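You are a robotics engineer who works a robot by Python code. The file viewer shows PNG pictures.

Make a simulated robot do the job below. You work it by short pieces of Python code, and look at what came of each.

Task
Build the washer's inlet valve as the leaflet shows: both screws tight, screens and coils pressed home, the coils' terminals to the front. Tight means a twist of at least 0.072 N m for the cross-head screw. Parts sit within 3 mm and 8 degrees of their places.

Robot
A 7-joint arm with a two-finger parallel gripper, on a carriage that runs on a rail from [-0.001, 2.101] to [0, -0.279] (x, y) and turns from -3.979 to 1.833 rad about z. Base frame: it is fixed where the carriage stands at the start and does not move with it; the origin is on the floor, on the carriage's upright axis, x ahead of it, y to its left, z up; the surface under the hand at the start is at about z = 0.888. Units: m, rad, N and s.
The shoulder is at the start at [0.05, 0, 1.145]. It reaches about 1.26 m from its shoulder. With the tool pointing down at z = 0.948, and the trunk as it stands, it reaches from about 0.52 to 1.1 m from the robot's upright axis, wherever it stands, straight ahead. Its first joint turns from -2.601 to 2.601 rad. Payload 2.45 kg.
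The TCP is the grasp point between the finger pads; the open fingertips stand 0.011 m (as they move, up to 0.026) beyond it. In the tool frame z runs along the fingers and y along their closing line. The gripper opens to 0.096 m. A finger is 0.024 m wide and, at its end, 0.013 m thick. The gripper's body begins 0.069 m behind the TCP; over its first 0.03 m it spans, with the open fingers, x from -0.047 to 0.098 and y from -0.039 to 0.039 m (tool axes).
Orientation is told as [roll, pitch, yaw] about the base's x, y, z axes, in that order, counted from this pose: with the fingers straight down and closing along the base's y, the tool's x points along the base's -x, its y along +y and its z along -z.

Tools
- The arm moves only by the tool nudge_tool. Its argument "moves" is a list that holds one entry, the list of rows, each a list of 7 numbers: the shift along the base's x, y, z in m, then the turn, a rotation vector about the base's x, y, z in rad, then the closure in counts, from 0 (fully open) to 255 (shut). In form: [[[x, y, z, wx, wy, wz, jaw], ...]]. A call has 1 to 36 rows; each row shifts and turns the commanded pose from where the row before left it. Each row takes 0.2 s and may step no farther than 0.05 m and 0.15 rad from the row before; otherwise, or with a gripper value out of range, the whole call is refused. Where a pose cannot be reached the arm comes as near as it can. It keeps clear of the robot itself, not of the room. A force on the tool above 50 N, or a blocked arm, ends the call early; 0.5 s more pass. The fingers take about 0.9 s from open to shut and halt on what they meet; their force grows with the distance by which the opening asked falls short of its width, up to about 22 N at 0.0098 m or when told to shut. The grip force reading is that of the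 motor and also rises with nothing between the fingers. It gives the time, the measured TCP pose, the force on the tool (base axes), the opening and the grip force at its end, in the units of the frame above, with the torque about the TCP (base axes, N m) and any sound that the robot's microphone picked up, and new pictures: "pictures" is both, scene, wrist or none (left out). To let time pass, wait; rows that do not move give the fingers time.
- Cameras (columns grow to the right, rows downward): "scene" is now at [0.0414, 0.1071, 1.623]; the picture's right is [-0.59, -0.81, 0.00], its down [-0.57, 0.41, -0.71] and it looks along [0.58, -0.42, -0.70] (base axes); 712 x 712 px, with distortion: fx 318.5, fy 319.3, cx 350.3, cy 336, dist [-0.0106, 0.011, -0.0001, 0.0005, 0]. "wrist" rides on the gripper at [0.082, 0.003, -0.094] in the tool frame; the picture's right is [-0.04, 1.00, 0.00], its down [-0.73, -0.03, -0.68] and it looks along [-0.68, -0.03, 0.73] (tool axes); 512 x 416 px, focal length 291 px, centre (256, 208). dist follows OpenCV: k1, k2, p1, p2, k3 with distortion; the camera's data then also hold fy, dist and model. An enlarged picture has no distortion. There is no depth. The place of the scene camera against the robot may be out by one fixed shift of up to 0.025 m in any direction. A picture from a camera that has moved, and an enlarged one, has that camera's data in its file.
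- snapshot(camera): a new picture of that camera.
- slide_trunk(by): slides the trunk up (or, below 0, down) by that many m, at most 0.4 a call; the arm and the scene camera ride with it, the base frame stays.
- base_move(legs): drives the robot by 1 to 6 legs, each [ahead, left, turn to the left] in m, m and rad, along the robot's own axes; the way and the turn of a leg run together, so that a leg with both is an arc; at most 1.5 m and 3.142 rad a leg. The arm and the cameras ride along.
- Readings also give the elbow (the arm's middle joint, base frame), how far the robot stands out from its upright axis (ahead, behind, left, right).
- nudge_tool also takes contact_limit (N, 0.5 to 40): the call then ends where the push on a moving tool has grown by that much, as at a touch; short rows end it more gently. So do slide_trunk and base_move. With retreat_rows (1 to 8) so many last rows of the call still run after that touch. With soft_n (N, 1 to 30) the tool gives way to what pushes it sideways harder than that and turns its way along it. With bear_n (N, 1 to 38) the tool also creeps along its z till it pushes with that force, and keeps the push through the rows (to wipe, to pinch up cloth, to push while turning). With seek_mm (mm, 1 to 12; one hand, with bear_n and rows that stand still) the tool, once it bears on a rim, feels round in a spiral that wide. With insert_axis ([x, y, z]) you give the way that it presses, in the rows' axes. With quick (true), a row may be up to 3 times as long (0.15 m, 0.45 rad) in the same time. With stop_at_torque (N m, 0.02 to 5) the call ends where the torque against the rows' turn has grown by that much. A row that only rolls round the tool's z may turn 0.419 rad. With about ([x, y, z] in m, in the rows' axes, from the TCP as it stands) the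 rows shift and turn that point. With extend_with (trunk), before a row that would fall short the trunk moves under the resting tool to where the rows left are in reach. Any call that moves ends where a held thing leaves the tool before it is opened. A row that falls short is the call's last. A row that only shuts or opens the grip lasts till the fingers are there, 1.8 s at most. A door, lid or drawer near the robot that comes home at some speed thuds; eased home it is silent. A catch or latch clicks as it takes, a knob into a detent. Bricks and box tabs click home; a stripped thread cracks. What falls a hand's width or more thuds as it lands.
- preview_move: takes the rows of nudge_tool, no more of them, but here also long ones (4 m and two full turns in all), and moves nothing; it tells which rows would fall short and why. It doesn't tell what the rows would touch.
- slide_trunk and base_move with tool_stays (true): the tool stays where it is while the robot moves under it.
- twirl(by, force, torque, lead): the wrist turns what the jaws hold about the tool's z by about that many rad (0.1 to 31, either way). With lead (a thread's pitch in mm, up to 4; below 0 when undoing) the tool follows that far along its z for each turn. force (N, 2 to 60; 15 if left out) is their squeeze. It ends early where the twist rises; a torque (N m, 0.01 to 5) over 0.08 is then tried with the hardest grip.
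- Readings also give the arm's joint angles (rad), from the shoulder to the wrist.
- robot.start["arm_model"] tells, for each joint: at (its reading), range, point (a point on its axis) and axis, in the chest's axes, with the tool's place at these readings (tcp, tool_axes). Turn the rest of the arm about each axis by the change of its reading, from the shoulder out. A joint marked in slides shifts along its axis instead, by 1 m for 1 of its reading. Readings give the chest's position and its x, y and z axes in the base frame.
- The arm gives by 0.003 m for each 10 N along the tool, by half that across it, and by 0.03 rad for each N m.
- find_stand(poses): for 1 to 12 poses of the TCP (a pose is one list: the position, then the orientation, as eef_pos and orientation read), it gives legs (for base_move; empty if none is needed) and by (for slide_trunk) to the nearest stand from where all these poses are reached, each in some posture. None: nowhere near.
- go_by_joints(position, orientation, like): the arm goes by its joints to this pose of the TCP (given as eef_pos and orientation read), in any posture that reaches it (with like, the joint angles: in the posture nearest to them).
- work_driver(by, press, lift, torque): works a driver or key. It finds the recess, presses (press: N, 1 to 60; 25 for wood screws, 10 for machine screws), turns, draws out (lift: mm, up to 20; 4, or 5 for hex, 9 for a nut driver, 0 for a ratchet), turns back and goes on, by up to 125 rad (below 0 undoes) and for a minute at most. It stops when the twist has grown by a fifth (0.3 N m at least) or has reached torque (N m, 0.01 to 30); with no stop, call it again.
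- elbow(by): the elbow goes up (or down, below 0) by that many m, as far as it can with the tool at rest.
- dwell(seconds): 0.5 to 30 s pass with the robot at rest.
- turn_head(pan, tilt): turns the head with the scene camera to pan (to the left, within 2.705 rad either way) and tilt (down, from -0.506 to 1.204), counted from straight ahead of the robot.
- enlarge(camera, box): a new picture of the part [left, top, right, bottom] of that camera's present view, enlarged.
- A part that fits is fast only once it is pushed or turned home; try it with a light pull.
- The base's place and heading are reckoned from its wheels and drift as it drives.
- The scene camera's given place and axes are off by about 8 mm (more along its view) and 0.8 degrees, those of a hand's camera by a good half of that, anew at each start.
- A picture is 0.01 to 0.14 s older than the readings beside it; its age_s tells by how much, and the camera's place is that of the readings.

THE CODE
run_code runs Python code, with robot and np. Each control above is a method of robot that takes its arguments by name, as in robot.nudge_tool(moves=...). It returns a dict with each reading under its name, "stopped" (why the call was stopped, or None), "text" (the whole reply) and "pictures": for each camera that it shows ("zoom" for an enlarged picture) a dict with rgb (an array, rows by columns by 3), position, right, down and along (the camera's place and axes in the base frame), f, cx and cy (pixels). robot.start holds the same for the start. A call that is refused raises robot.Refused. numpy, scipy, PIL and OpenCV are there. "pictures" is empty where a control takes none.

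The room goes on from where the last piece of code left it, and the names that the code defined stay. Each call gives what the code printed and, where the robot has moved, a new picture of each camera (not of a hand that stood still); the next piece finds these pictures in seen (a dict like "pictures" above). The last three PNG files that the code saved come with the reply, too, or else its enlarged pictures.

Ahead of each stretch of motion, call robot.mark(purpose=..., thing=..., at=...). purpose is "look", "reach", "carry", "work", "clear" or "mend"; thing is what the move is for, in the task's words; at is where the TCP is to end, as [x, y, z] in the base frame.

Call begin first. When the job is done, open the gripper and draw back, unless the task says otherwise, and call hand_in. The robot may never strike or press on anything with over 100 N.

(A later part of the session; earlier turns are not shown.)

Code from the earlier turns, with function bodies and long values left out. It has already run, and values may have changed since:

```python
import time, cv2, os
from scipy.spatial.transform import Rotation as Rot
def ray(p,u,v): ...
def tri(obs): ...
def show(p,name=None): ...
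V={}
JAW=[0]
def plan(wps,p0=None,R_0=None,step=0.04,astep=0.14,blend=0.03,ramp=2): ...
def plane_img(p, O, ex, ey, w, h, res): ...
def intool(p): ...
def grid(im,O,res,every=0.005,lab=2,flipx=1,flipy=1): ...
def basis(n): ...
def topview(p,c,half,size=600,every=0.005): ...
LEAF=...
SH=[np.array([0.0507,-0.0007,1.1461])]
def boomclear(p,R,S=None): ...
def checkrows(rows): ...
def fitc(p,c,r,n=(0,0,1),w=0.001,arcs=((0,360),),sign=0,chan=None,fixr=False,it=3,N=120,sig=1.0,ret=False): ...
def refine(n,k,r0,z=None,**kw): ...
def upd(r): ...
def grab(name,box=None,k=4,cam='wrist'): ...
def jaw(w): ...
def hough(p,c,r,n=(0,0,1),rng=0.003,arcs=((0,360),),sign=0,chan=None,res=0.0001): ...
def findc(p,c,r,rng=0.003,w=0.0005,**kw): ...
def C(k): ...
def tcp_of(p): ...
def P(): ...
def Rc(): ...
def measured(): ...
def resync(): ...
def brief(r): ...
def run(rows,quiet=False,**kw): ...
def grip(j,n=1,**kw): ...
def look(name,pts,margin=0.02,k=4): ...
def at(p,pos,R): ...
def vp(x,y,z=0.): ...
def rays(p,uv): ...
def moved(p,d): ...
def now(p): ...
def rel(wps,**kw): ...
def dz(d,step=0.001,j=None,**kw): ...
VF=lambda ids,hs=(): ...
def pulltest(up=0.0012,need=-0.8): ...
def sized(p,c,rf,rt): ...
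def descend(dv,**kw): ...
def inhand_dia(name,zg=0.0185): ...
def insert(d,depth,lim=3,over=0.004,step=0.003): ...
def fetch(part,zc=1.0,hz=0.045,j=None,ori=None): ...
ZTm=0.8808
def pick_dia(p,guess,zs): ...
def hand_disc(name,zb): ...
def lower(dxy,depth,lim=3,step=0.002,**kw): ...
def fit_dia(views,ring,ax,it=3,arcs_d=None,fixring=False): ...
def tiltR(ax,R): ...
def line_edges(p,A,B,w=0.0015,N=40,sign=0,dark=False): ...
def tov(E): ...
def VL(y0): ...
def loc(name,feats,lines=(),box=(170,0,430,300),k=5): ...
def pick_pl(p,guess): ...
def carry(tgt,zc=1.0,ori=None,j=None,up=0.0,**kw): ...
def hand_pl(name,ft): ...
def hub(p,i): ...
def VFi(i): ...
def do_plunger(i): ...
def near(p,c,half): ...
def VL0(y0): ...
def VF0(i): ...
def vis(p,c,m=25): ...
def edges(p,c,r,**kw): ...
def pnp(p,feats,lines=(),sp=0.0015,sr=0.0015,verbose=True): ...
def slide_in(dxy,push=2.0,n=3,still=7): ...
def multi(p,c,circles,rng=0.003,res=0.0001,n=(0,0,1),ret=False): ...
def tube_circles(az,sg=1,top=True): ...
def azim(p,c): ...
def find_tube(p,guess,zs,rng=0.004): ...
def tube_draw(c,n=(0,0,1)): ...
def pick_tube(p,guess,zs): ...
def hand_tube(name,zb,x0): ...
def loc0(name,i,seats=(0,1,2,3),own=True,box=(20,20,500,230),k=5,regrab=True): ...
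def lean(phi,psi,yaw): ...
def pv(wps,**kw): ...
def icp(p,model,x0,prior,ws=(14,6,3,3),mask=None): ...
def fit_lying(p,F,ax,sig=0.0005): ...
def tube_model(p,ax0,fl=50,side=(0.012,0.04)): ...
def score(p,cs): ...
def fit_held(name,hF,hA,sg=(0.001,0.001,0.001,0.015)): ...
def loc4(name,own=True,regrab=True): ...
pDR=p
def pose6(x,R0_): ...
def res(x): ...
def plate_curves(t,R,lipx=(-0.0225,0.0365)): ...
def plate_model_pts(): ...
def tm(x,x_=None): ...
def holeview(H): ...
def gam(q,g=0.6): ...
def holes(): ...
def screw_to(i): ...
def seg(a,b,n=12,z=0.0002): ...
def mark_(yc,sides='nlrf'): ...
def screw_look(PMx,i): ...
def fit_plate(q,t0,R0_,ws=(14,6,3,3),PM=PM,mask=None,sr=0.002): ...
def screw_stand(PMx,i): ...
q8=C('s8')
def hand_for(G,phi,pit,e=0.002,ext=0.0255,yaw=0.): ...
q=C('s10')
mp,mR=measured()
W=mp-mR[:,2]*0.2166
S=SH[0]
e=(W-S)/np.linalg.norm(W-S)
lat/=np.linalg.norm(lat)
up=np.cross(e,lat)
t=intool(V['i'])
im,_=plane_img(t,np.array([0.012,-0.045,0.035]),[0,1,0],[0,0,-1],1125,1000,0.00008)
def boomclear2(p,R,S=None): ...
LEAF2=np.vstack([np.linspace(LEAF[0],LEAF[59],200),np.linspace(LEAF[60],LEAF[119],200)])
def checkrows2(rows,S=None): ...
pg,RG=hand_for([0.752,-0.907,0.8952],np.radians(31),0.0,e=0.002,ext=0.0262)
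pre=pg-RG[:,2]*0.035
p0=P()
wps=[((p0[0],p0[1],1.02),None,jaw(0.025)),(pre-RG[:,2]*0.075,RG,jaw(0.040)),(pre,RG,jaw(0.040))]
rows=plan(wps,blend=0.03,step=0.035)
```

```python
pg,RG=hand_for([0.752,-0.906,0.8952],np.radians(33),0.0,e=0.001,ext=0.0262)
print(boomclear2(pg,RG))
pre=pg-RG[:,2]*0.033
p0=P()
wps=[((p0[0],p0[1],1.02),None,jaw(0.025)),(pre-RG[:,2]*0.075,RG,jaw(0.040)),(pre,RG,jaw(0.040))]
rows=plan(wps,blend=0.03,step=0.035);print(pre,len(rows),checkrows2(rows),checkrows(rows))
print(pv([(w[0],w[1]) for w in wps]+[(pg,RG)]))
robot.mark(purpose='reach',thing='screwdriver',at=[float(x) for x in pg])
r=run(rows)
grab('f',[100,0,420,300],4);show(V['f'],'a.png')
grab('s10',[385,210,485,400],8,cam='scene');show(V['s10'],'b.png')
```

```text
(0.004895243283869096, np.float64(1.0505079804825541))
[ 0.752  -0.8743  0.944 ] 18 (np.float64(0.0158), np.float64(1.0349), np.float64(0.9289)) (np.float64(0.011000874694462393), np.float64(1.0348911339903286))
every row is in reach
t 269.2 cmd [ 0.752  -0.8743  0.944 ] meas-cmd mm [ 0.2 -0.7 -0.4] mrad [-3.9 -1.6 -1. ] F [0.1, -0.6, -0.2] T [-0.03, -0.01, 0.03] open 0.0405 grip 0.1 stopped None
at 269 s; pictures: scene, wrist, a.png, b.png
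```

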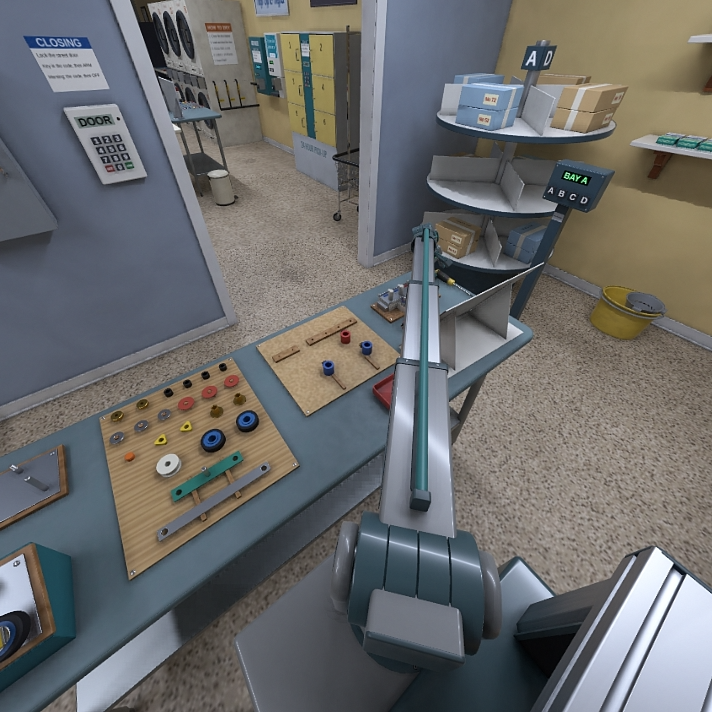

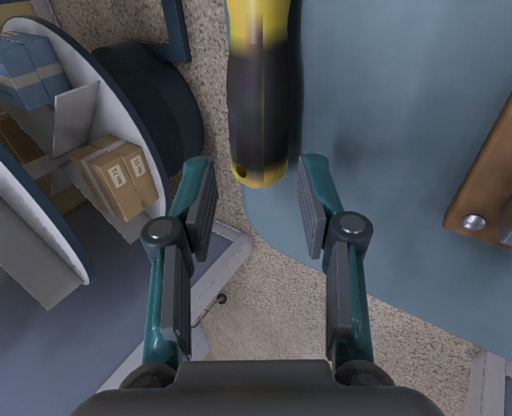

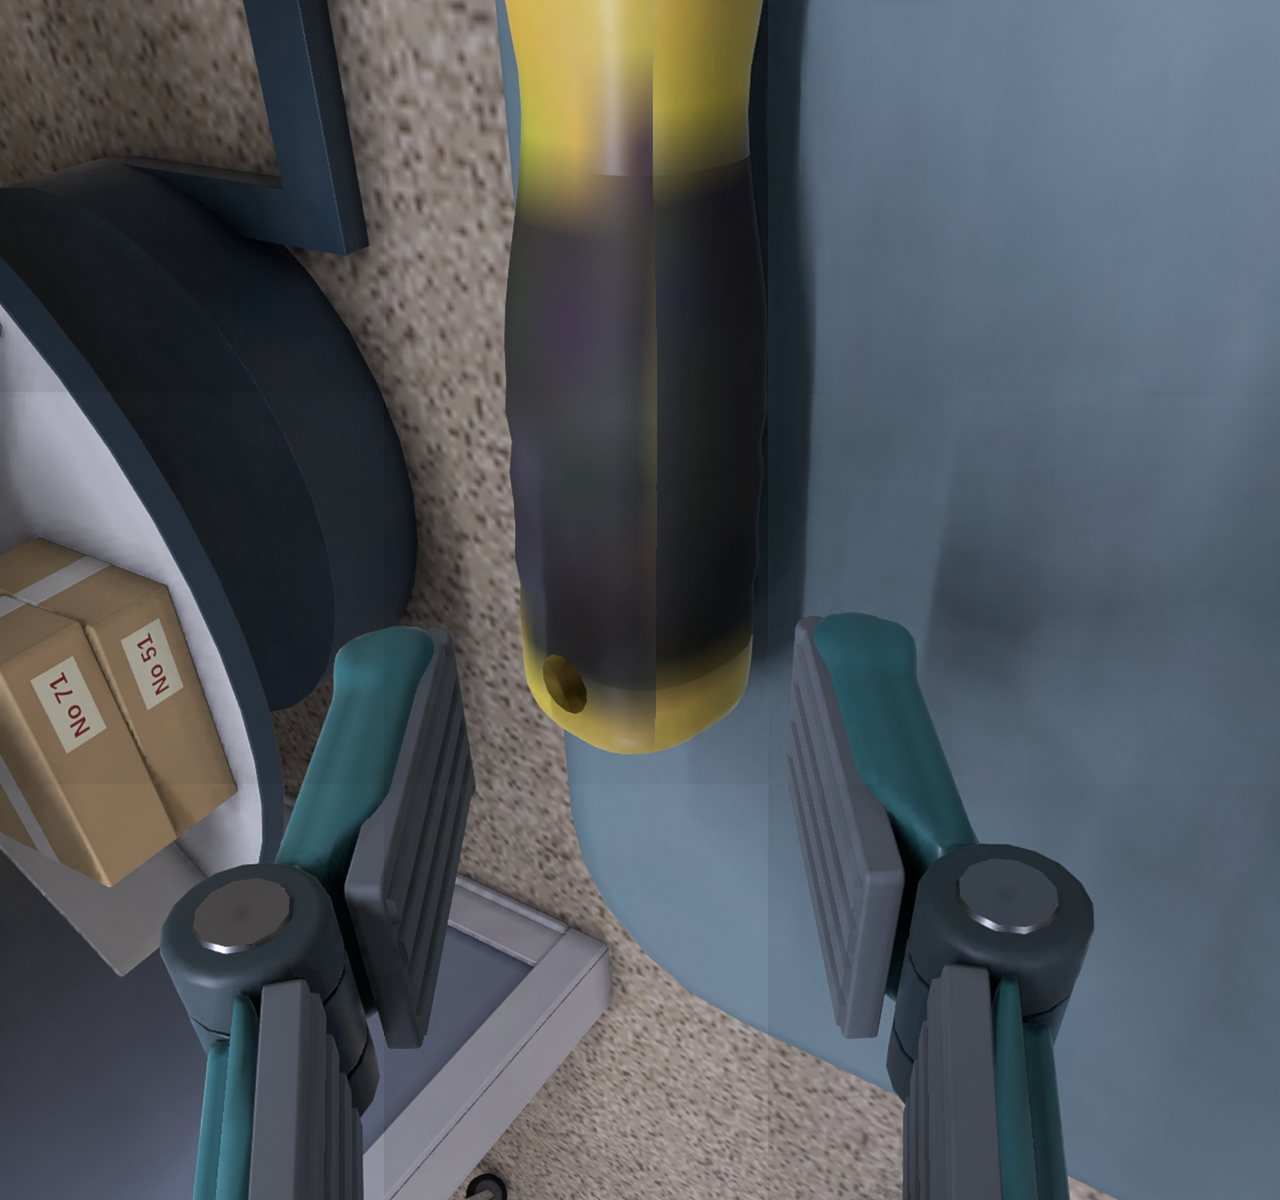

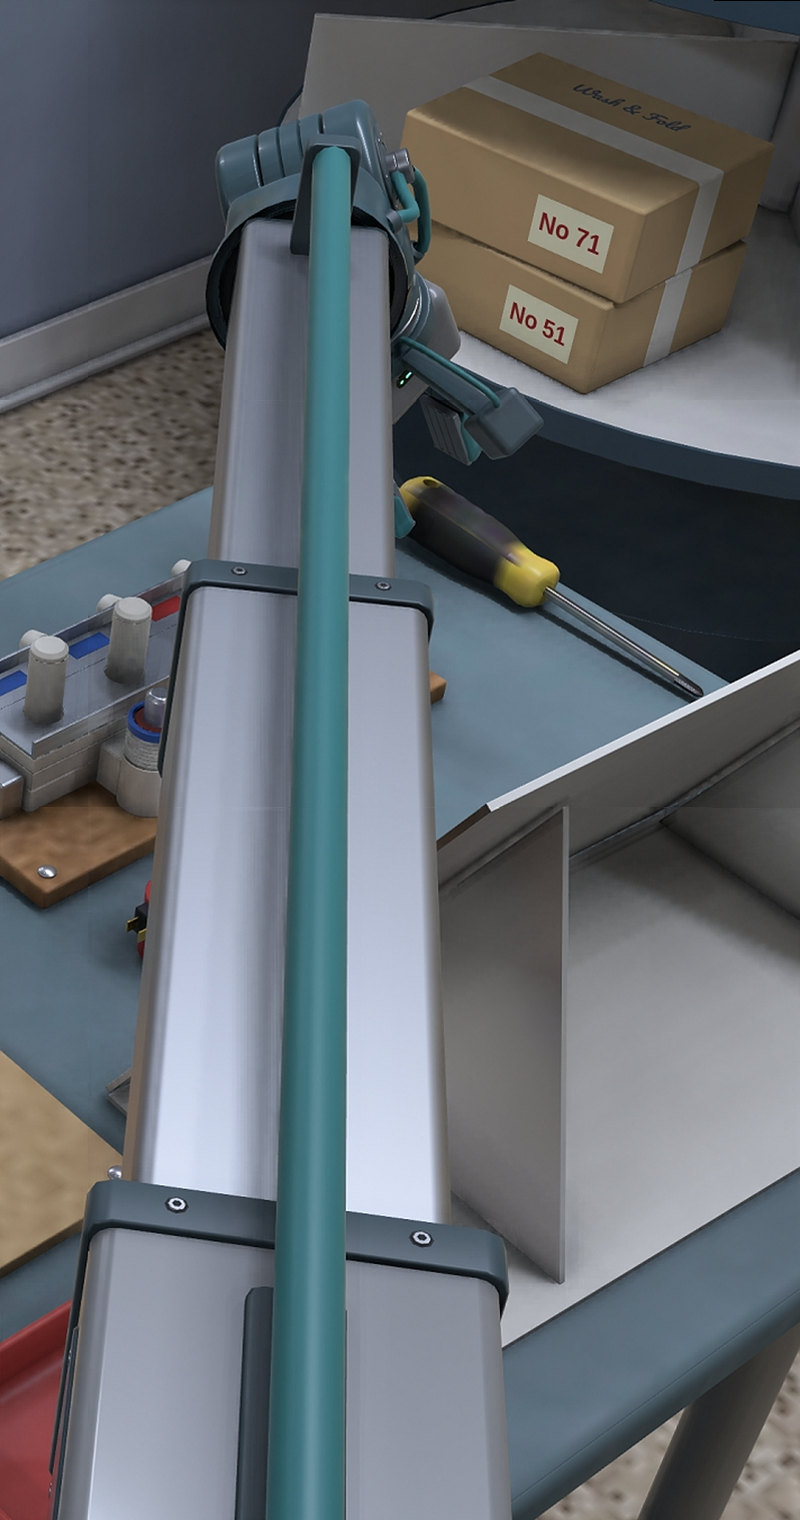

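```python
q=now(V['f']);mp,mR=measured();V['wDR2']=V['f'];qD2=q
X3,e=tri([(pDR,718,9),(q8,167,149),(q,565,684)]);print('hang hole',X3,e)
X3,e=tri([(pDR,718,9),(q,565,684)]);print('hang hole',X3,e)
X3,e=tri([(q8,167,149),(q,565,684)]);print('hang hole',X3,e)
# seam start on the upper +y edge
X4,e=tri([(pDR,974,68),(q,653,176)]);print('seam',X4,e)
t=intool(V['f'])
cz=(mR.T@(np.array([0.752,-0.906,0.8952])-mp));print(cz)
im,_=plane_img(t,np.array([0.1,-0.04,cz[2]]),[0,1,0],[-1,0,0],800,1500,0.0001)
show(grid(im,(-0.04,0.1),0.0001,0.005,1,flipy=-1),'a.png')
# tangent lines of the silhouette in the y-z section at x=0.752 from three cameras
def sect(p,pts,x):
    out=[]
    for (a,b) in pts:
        o,d1=ray(p,*a);_,d2=ray(p,*b);n=np.cross(d1,d2);n/=np.linalg.norm(n)
        out.append((n[1:]/np.linalg.norm(n[1:]),(n@o-n[0]*x)/np.linalg.norm(n[1:])))
    return out
for x,sets in ((0.752,[(q,[((516,530),(522,620)),((759,530),(753,620))]),(pDR,[((740,2),(800,6)),((740,151),(800,154))])]),):
    c0=np.array([-0.906,0.8952])
    for p_,pts in sets:
        L=sect(p_,pts,x)
        print([(np.round(n,3),round((d-n@c0)*1e3,1)) for n,d in L])
```

```text
hang hole [ 0.7606 -0.906   0.9125] [0.0003179184980745846, 0.0019916214805315484, 0.0018508243613568288]
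hang hole [ 0.761  -0.9045  0.9136] [0.0006975551973514865, 0.0006975551973513484]
hang hole [ 0.7575 -0.9027  0.9158] [0.0018036473552275106, 0.0018036473552276945]
seam [ 0.6977 -0.893   0.9054] [0.0010257957049294763, 0.0010257957049295092]
[0.0003 0.0006 0.0575]
[(array([-0.776,  0.63 ]), np.float64(15.9)), (array([-0.894,  0.448]), np.float64(-18.5))]
[(array([ 0.456, -0.89 ]), np.float64(-16.3)), (array([ 0.517, -0.856]), np.float64(15.9))]
at 269 s; pictures: a.png
```

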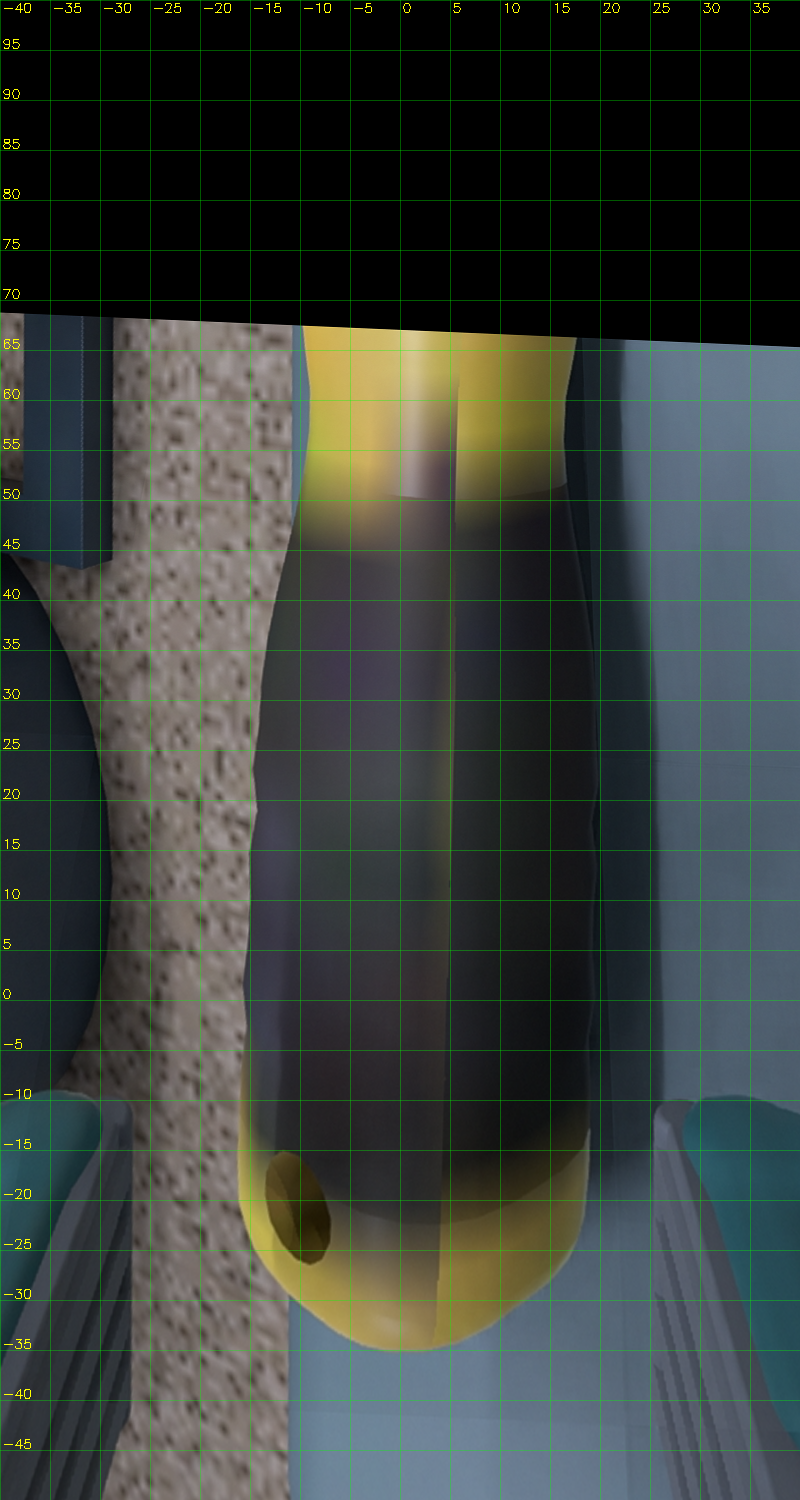

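```python
mp,mR=measured()
G=np.array([0.7485,-0.9033,0.8967])
# keep the centre on the measured mid-plane
print(mR.T@(G-mp))
pg,RG=hand_for(G,np.radians(31.4),0.0,e=0.003,ext=0.026)
RG=RG@Rot.from_rotvec([0,0,0.028]).as_matrix()
pg=pg-RG[:,1]*0.0004
off=P()-mp;Roff=Rc()@mR.T
pc,Rcm=pg+off,Roff@RG
print(pc,boomclear2(pg,RG),boomclear2(pc,Rcm))
wps=[(pc-RG[:,2]*0.016,Rcm,jaw(0.0375)),(pc,Rcm,jaw(0.0375))]
print(pv([(w[0],w[1]) for w in wps]))
rows=plan(wps[:1],step=0.005,ramp=0)+plan(wps[1:],p0=wps[0][0],R_0=Rcm,step=0.0025,ramp=0)
for r_ in rows: r_[6]=jaw(0.0375)
print(len(rows),checkrows2(rows))
```

```text
[0.0038 0.002  0.0548]
[ 0.7483 -0.891   0.9169] (0.0027767044509118214, np.float64(1.0511623648174921)) (0.002937576120112077, np.float64(1.0510829302425886))
every row is in reach
11 (np.float64(0.0029), np.float64(1.0511), np.float64(1.0371))
at 269 s; pictures: scene, wrist
```

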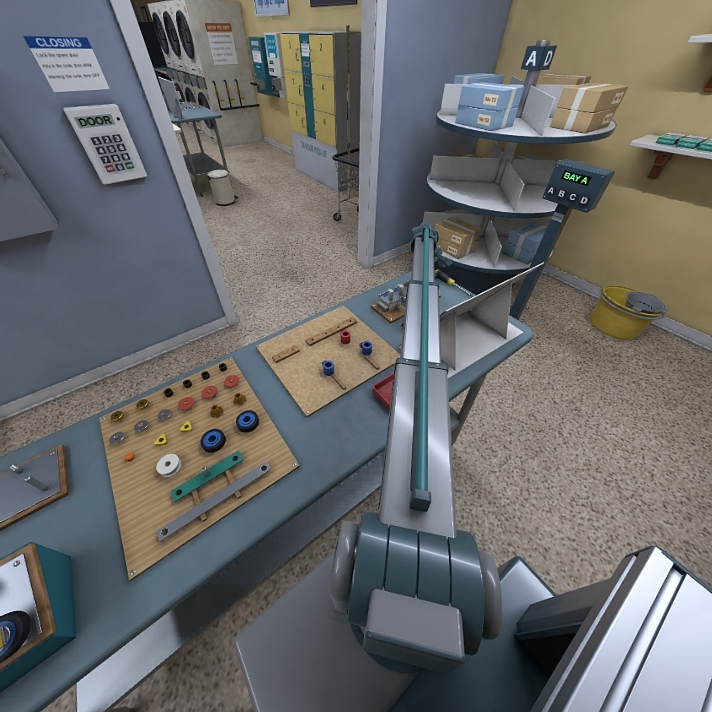

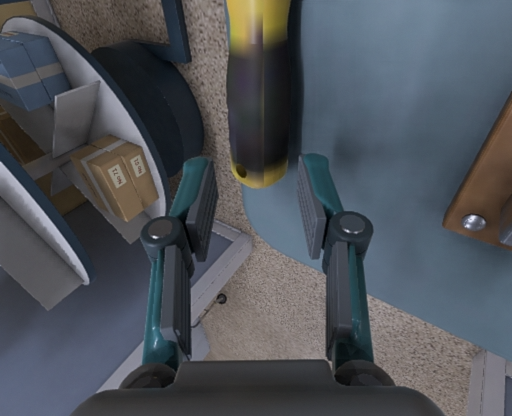

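```python
for r_ in rows: r_[6]=157
r=run(rows,contact_limit=2.5)
mp,mR=measured();print('handle centre in tool',mR.T@(G-mp),boomclear2(mp,mR))
grab('g',[150,0,370,270],5);show(V['g'],'a.png')
```

```text
t 272.3 cmd [ 0.7489 -0.8916  0.9166] meas-cmd mm [0. 0. 0.] mrad [0. 0. 0.] F [0.1, 0.0, 0.0] T [0.03, 0.0, 0.01] open 0.0372 grip 0.0 stopped stopped in row 11: the force on the tool changed by as much as was asked; the commanded pose now lies on the row's line, as far along as the tool got
   stopped in row 11: the force on the tool changed by as much as was asked; the commanded pose now lies on the row's line, as far along as the tool got
handle centre in tool [0.0003 0.0003 0.0231] (0.0030004742248435114, np.float64(1.0518531394961161))
at 272 s; pictures: scene, wrist, a.png
```

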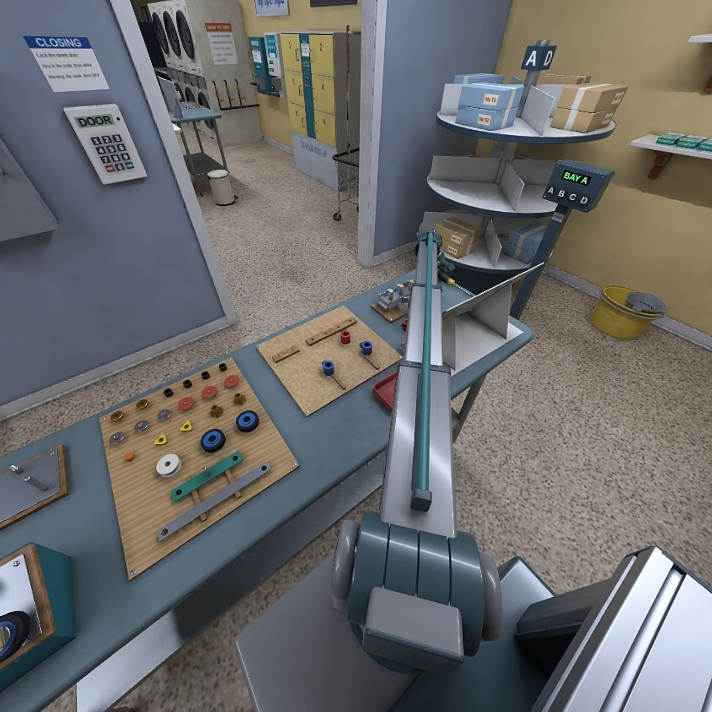

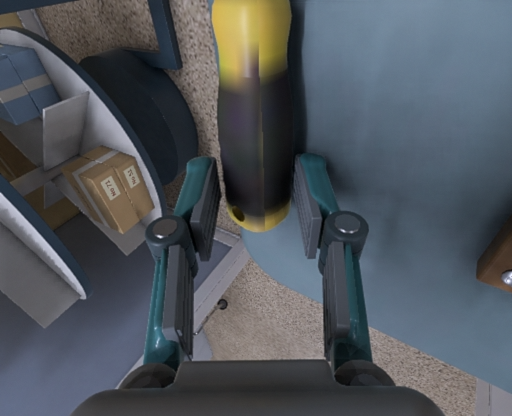

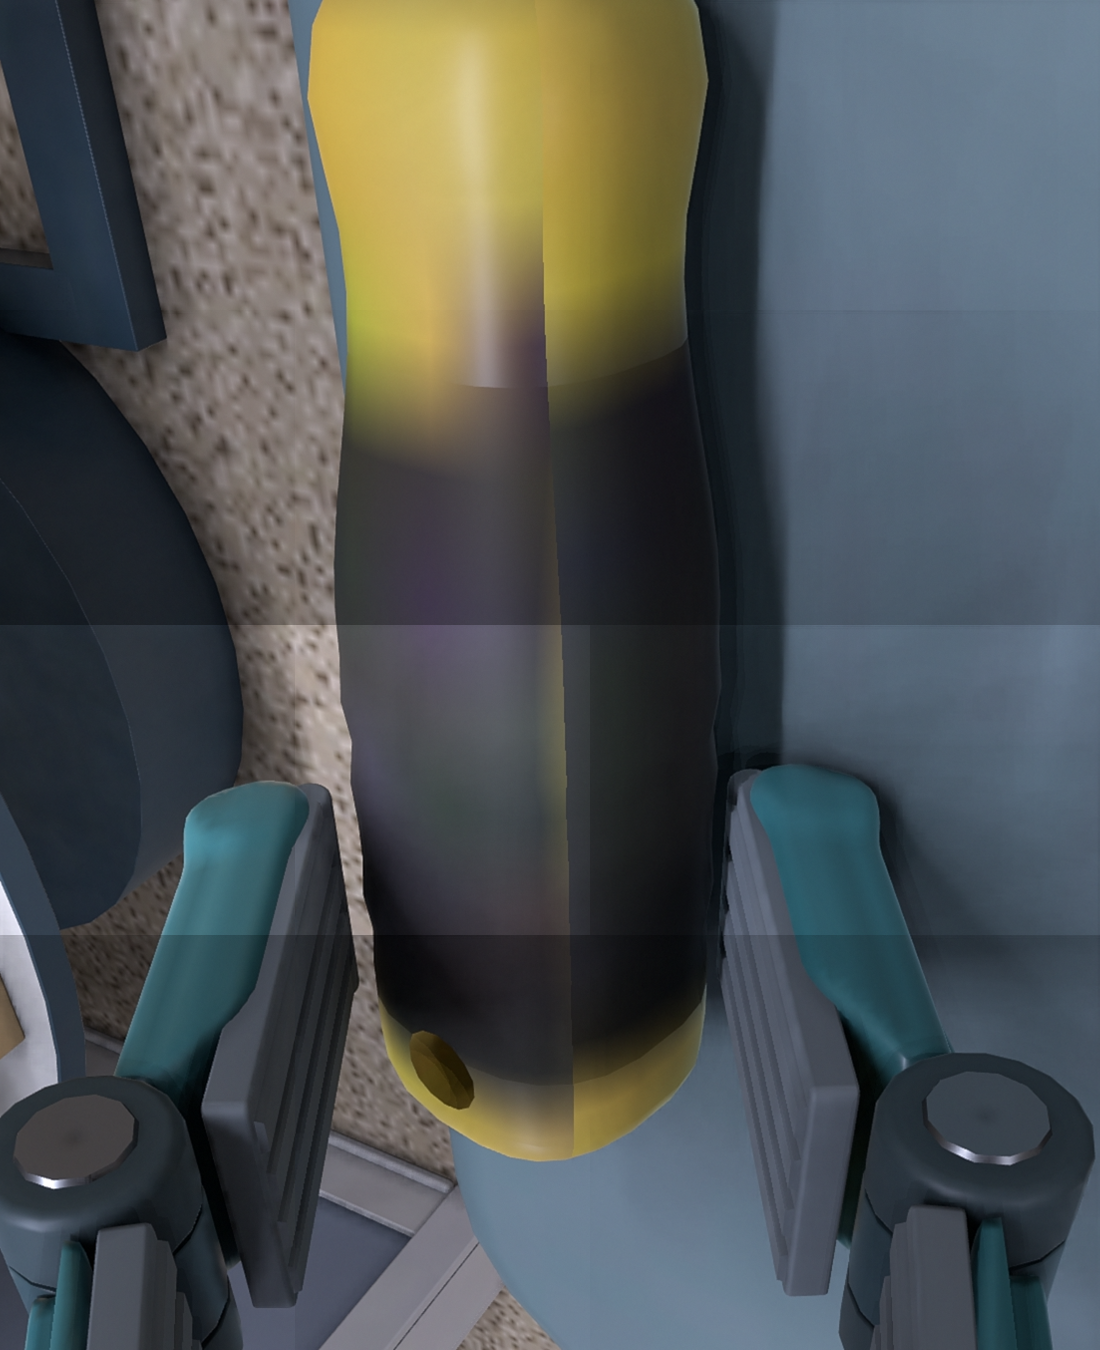

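```python
V['dr_open']=V['g'];DR_POSE=measured();DR_CMD=(P(),Rc())
r=grip(255)
grab('g',[150,0,370,270],5);show(V['g'],'a.png')
grab('s10',[425,258,475,303],12,cam='scene');show(V['s10'],'b.png')
```

```text
t 273.0 cmd [ 0.7489 -0.8916  0.9166] meas-cmd mm [-0.  -0.1  0. ] mrad [-1.2  0.2  0.1] F [0.1, -0.7, -0.3] T [0.02, 0.01, 0.04] open 0.0336 grip 21.7 stopped None
   mean force: [0.18, 0.06, 0.22]
at 273 s; pictures: scene, wrist, a.png, b.png
```

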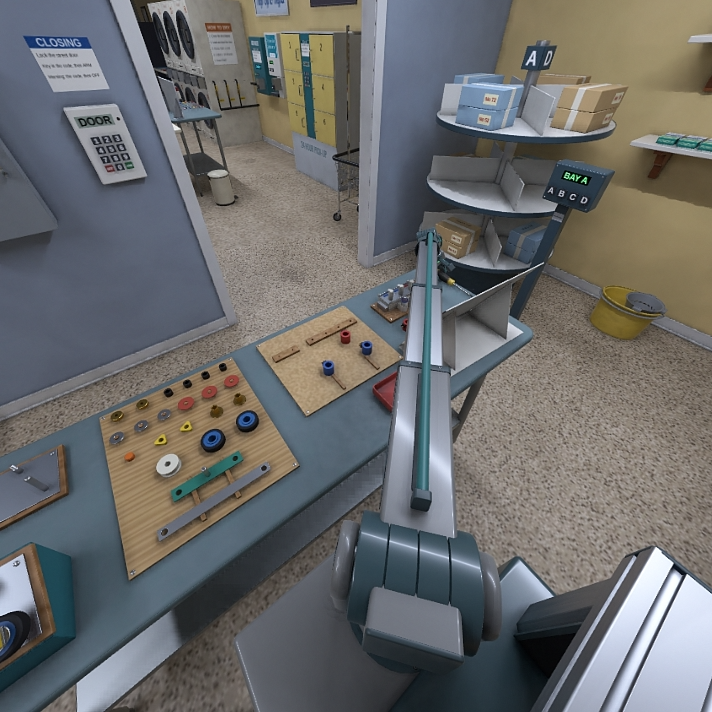

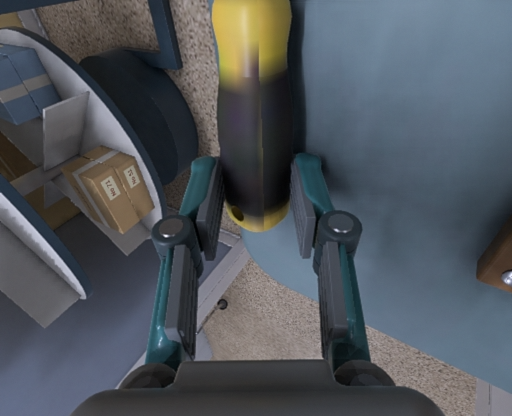

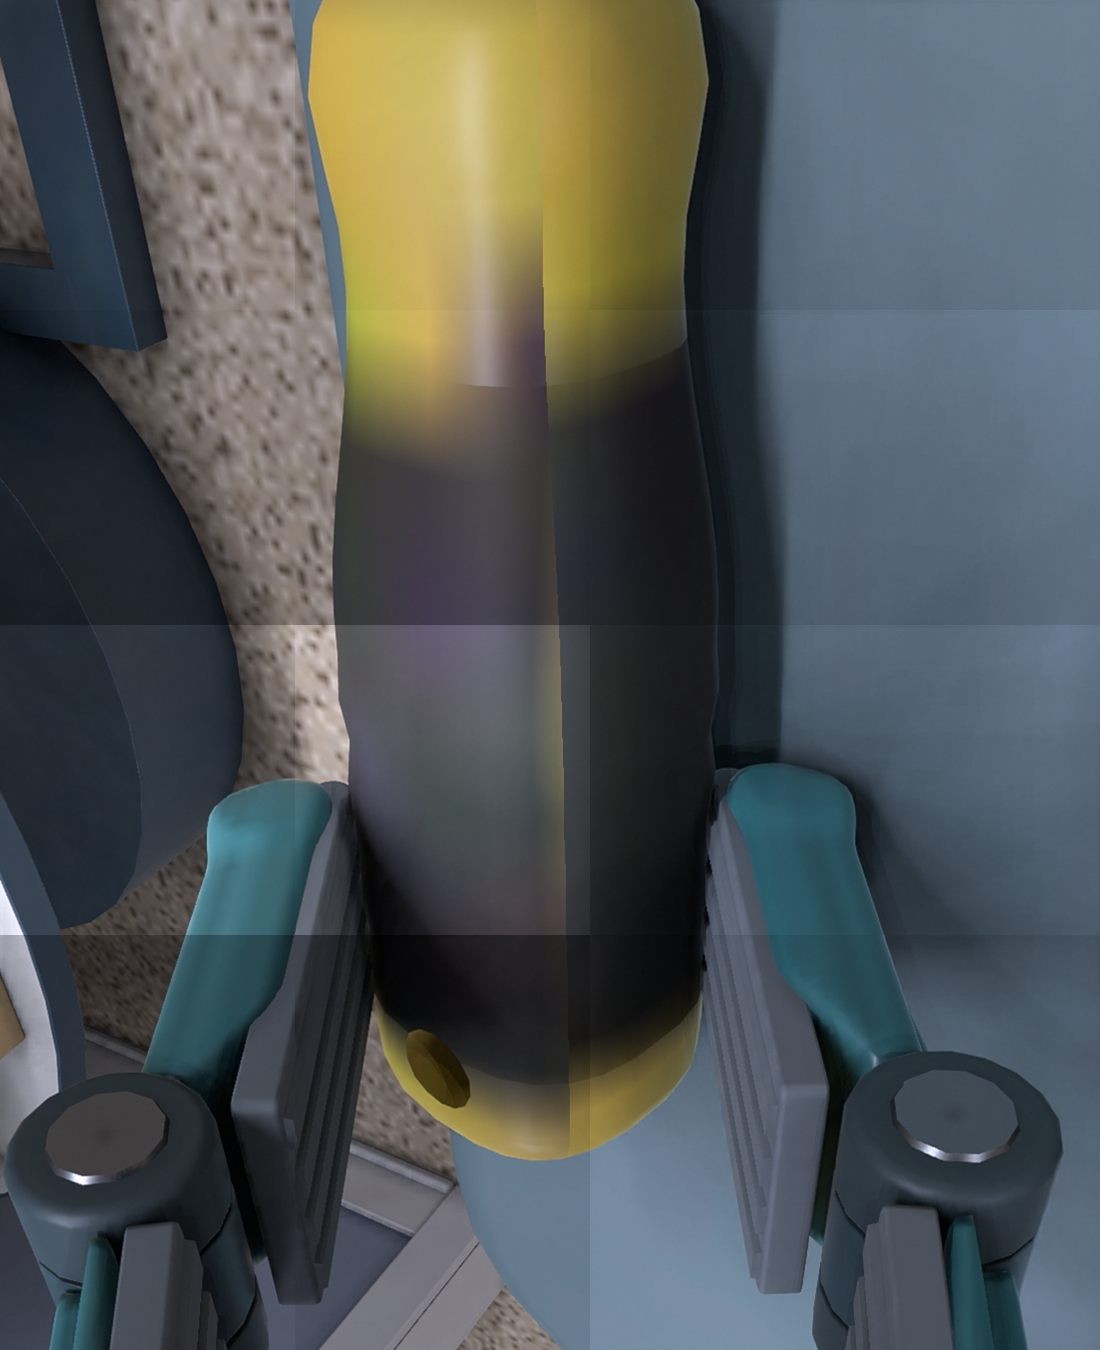

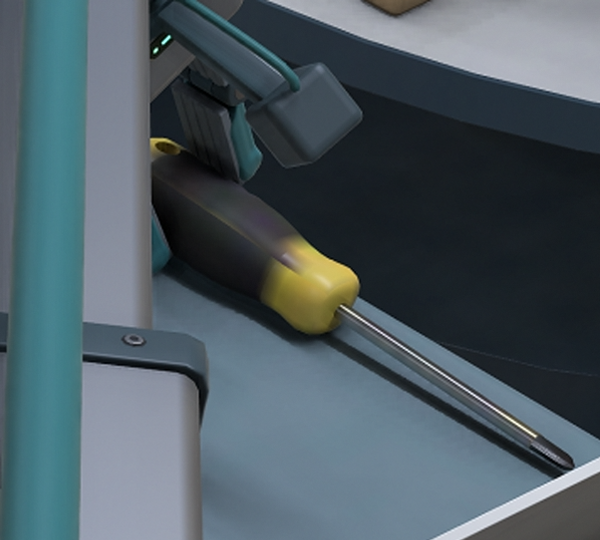

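```python
V['dr_shut']=V['g']
robot.mark(purpose='carry',thing='screwdriver',at=[0.32,-0.17,0.92])
j=JAW[0]
r=run([[0,0.002,0.003,0,0,0,j],[0,0.006,0.005,0,0,0,j],[0,0.010,0.005,0,0,0,j],[0,0.008,0.003,0,0,0,j],[0,0,0,0,0,0,j],[0,0,0,0,0,0,j]])
grab('g',[150,0,370,270],5);show(V['g'],'a.png')
grab('s10',[425,258,475,303],12,cam='scene');show(V['s10'],'b.png')
```

```text
t 274.3 cmd [ 0.7489 -0.8656  0.9326] meas-cmd mm [-1.  -0.3 -0.7] mrad [-0.5 -1.1 -0.1] F [1.4, 0.3, -0.9] T [0.02, -0.03, 0.01] open 0.0336 grip 21.7 stopped None
   mean force: [-0.07, 0.16, -0.55]
at 274 s; pictures: scene, wrist, a.png, b.png
```

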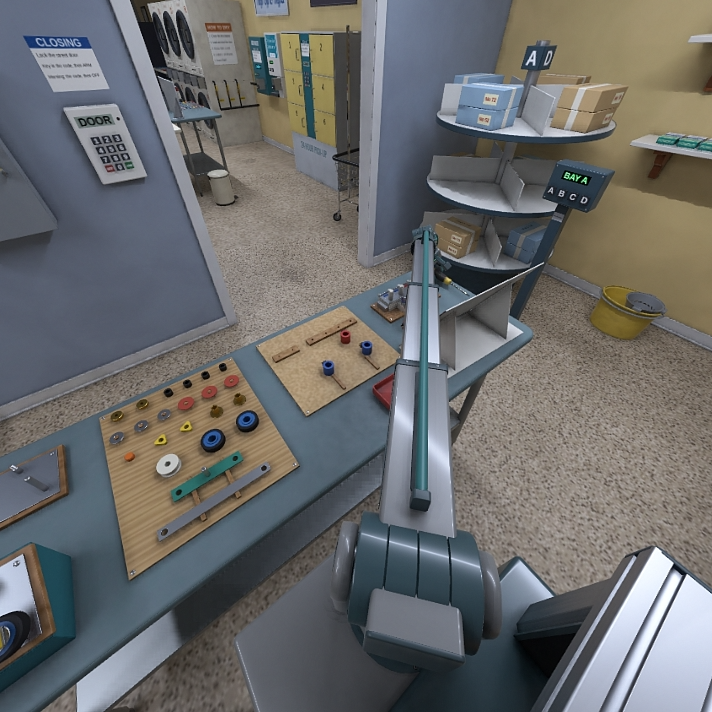

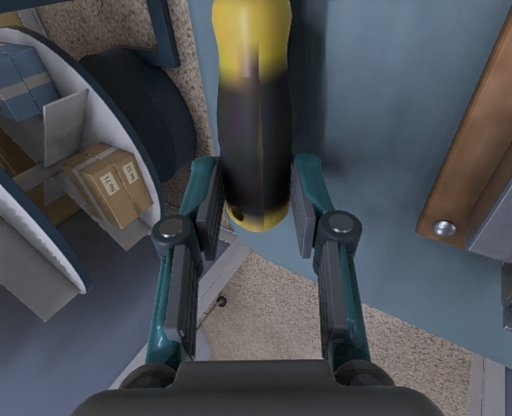

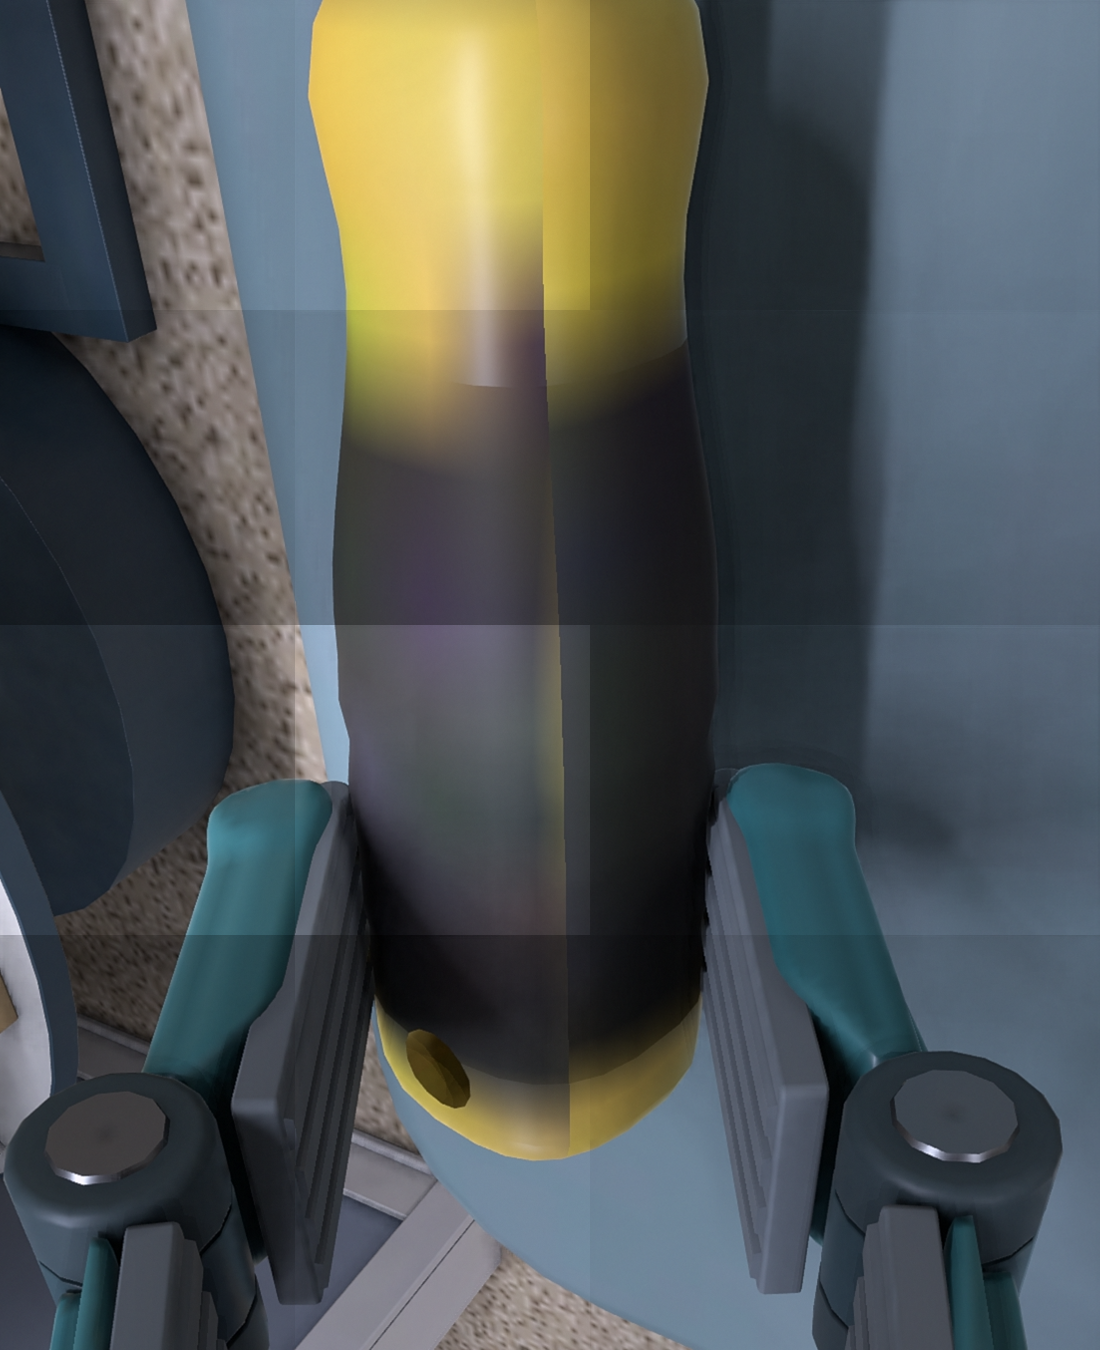

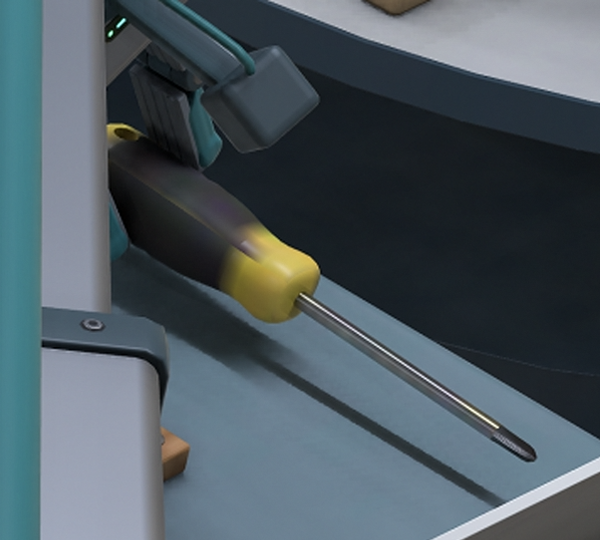

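```python
grab('s11',[270,330,480,520],6,cam='scene')
for k in ('s11','s1','s0'):
    q=C(k)
    if k=='s11': show(topview(q,np.array([0.38,-0.22,ZTm]),0.2,1200,0.02),'a.png')
q=C('s3');show(topview(q,np.array([0.38,-0.22,ZTm]),0.2,1200,0.02),'b.png')
show(V['s11'],'c.png')
```

```text
at 274 s; pictures: a.png, b.png, c.png
```

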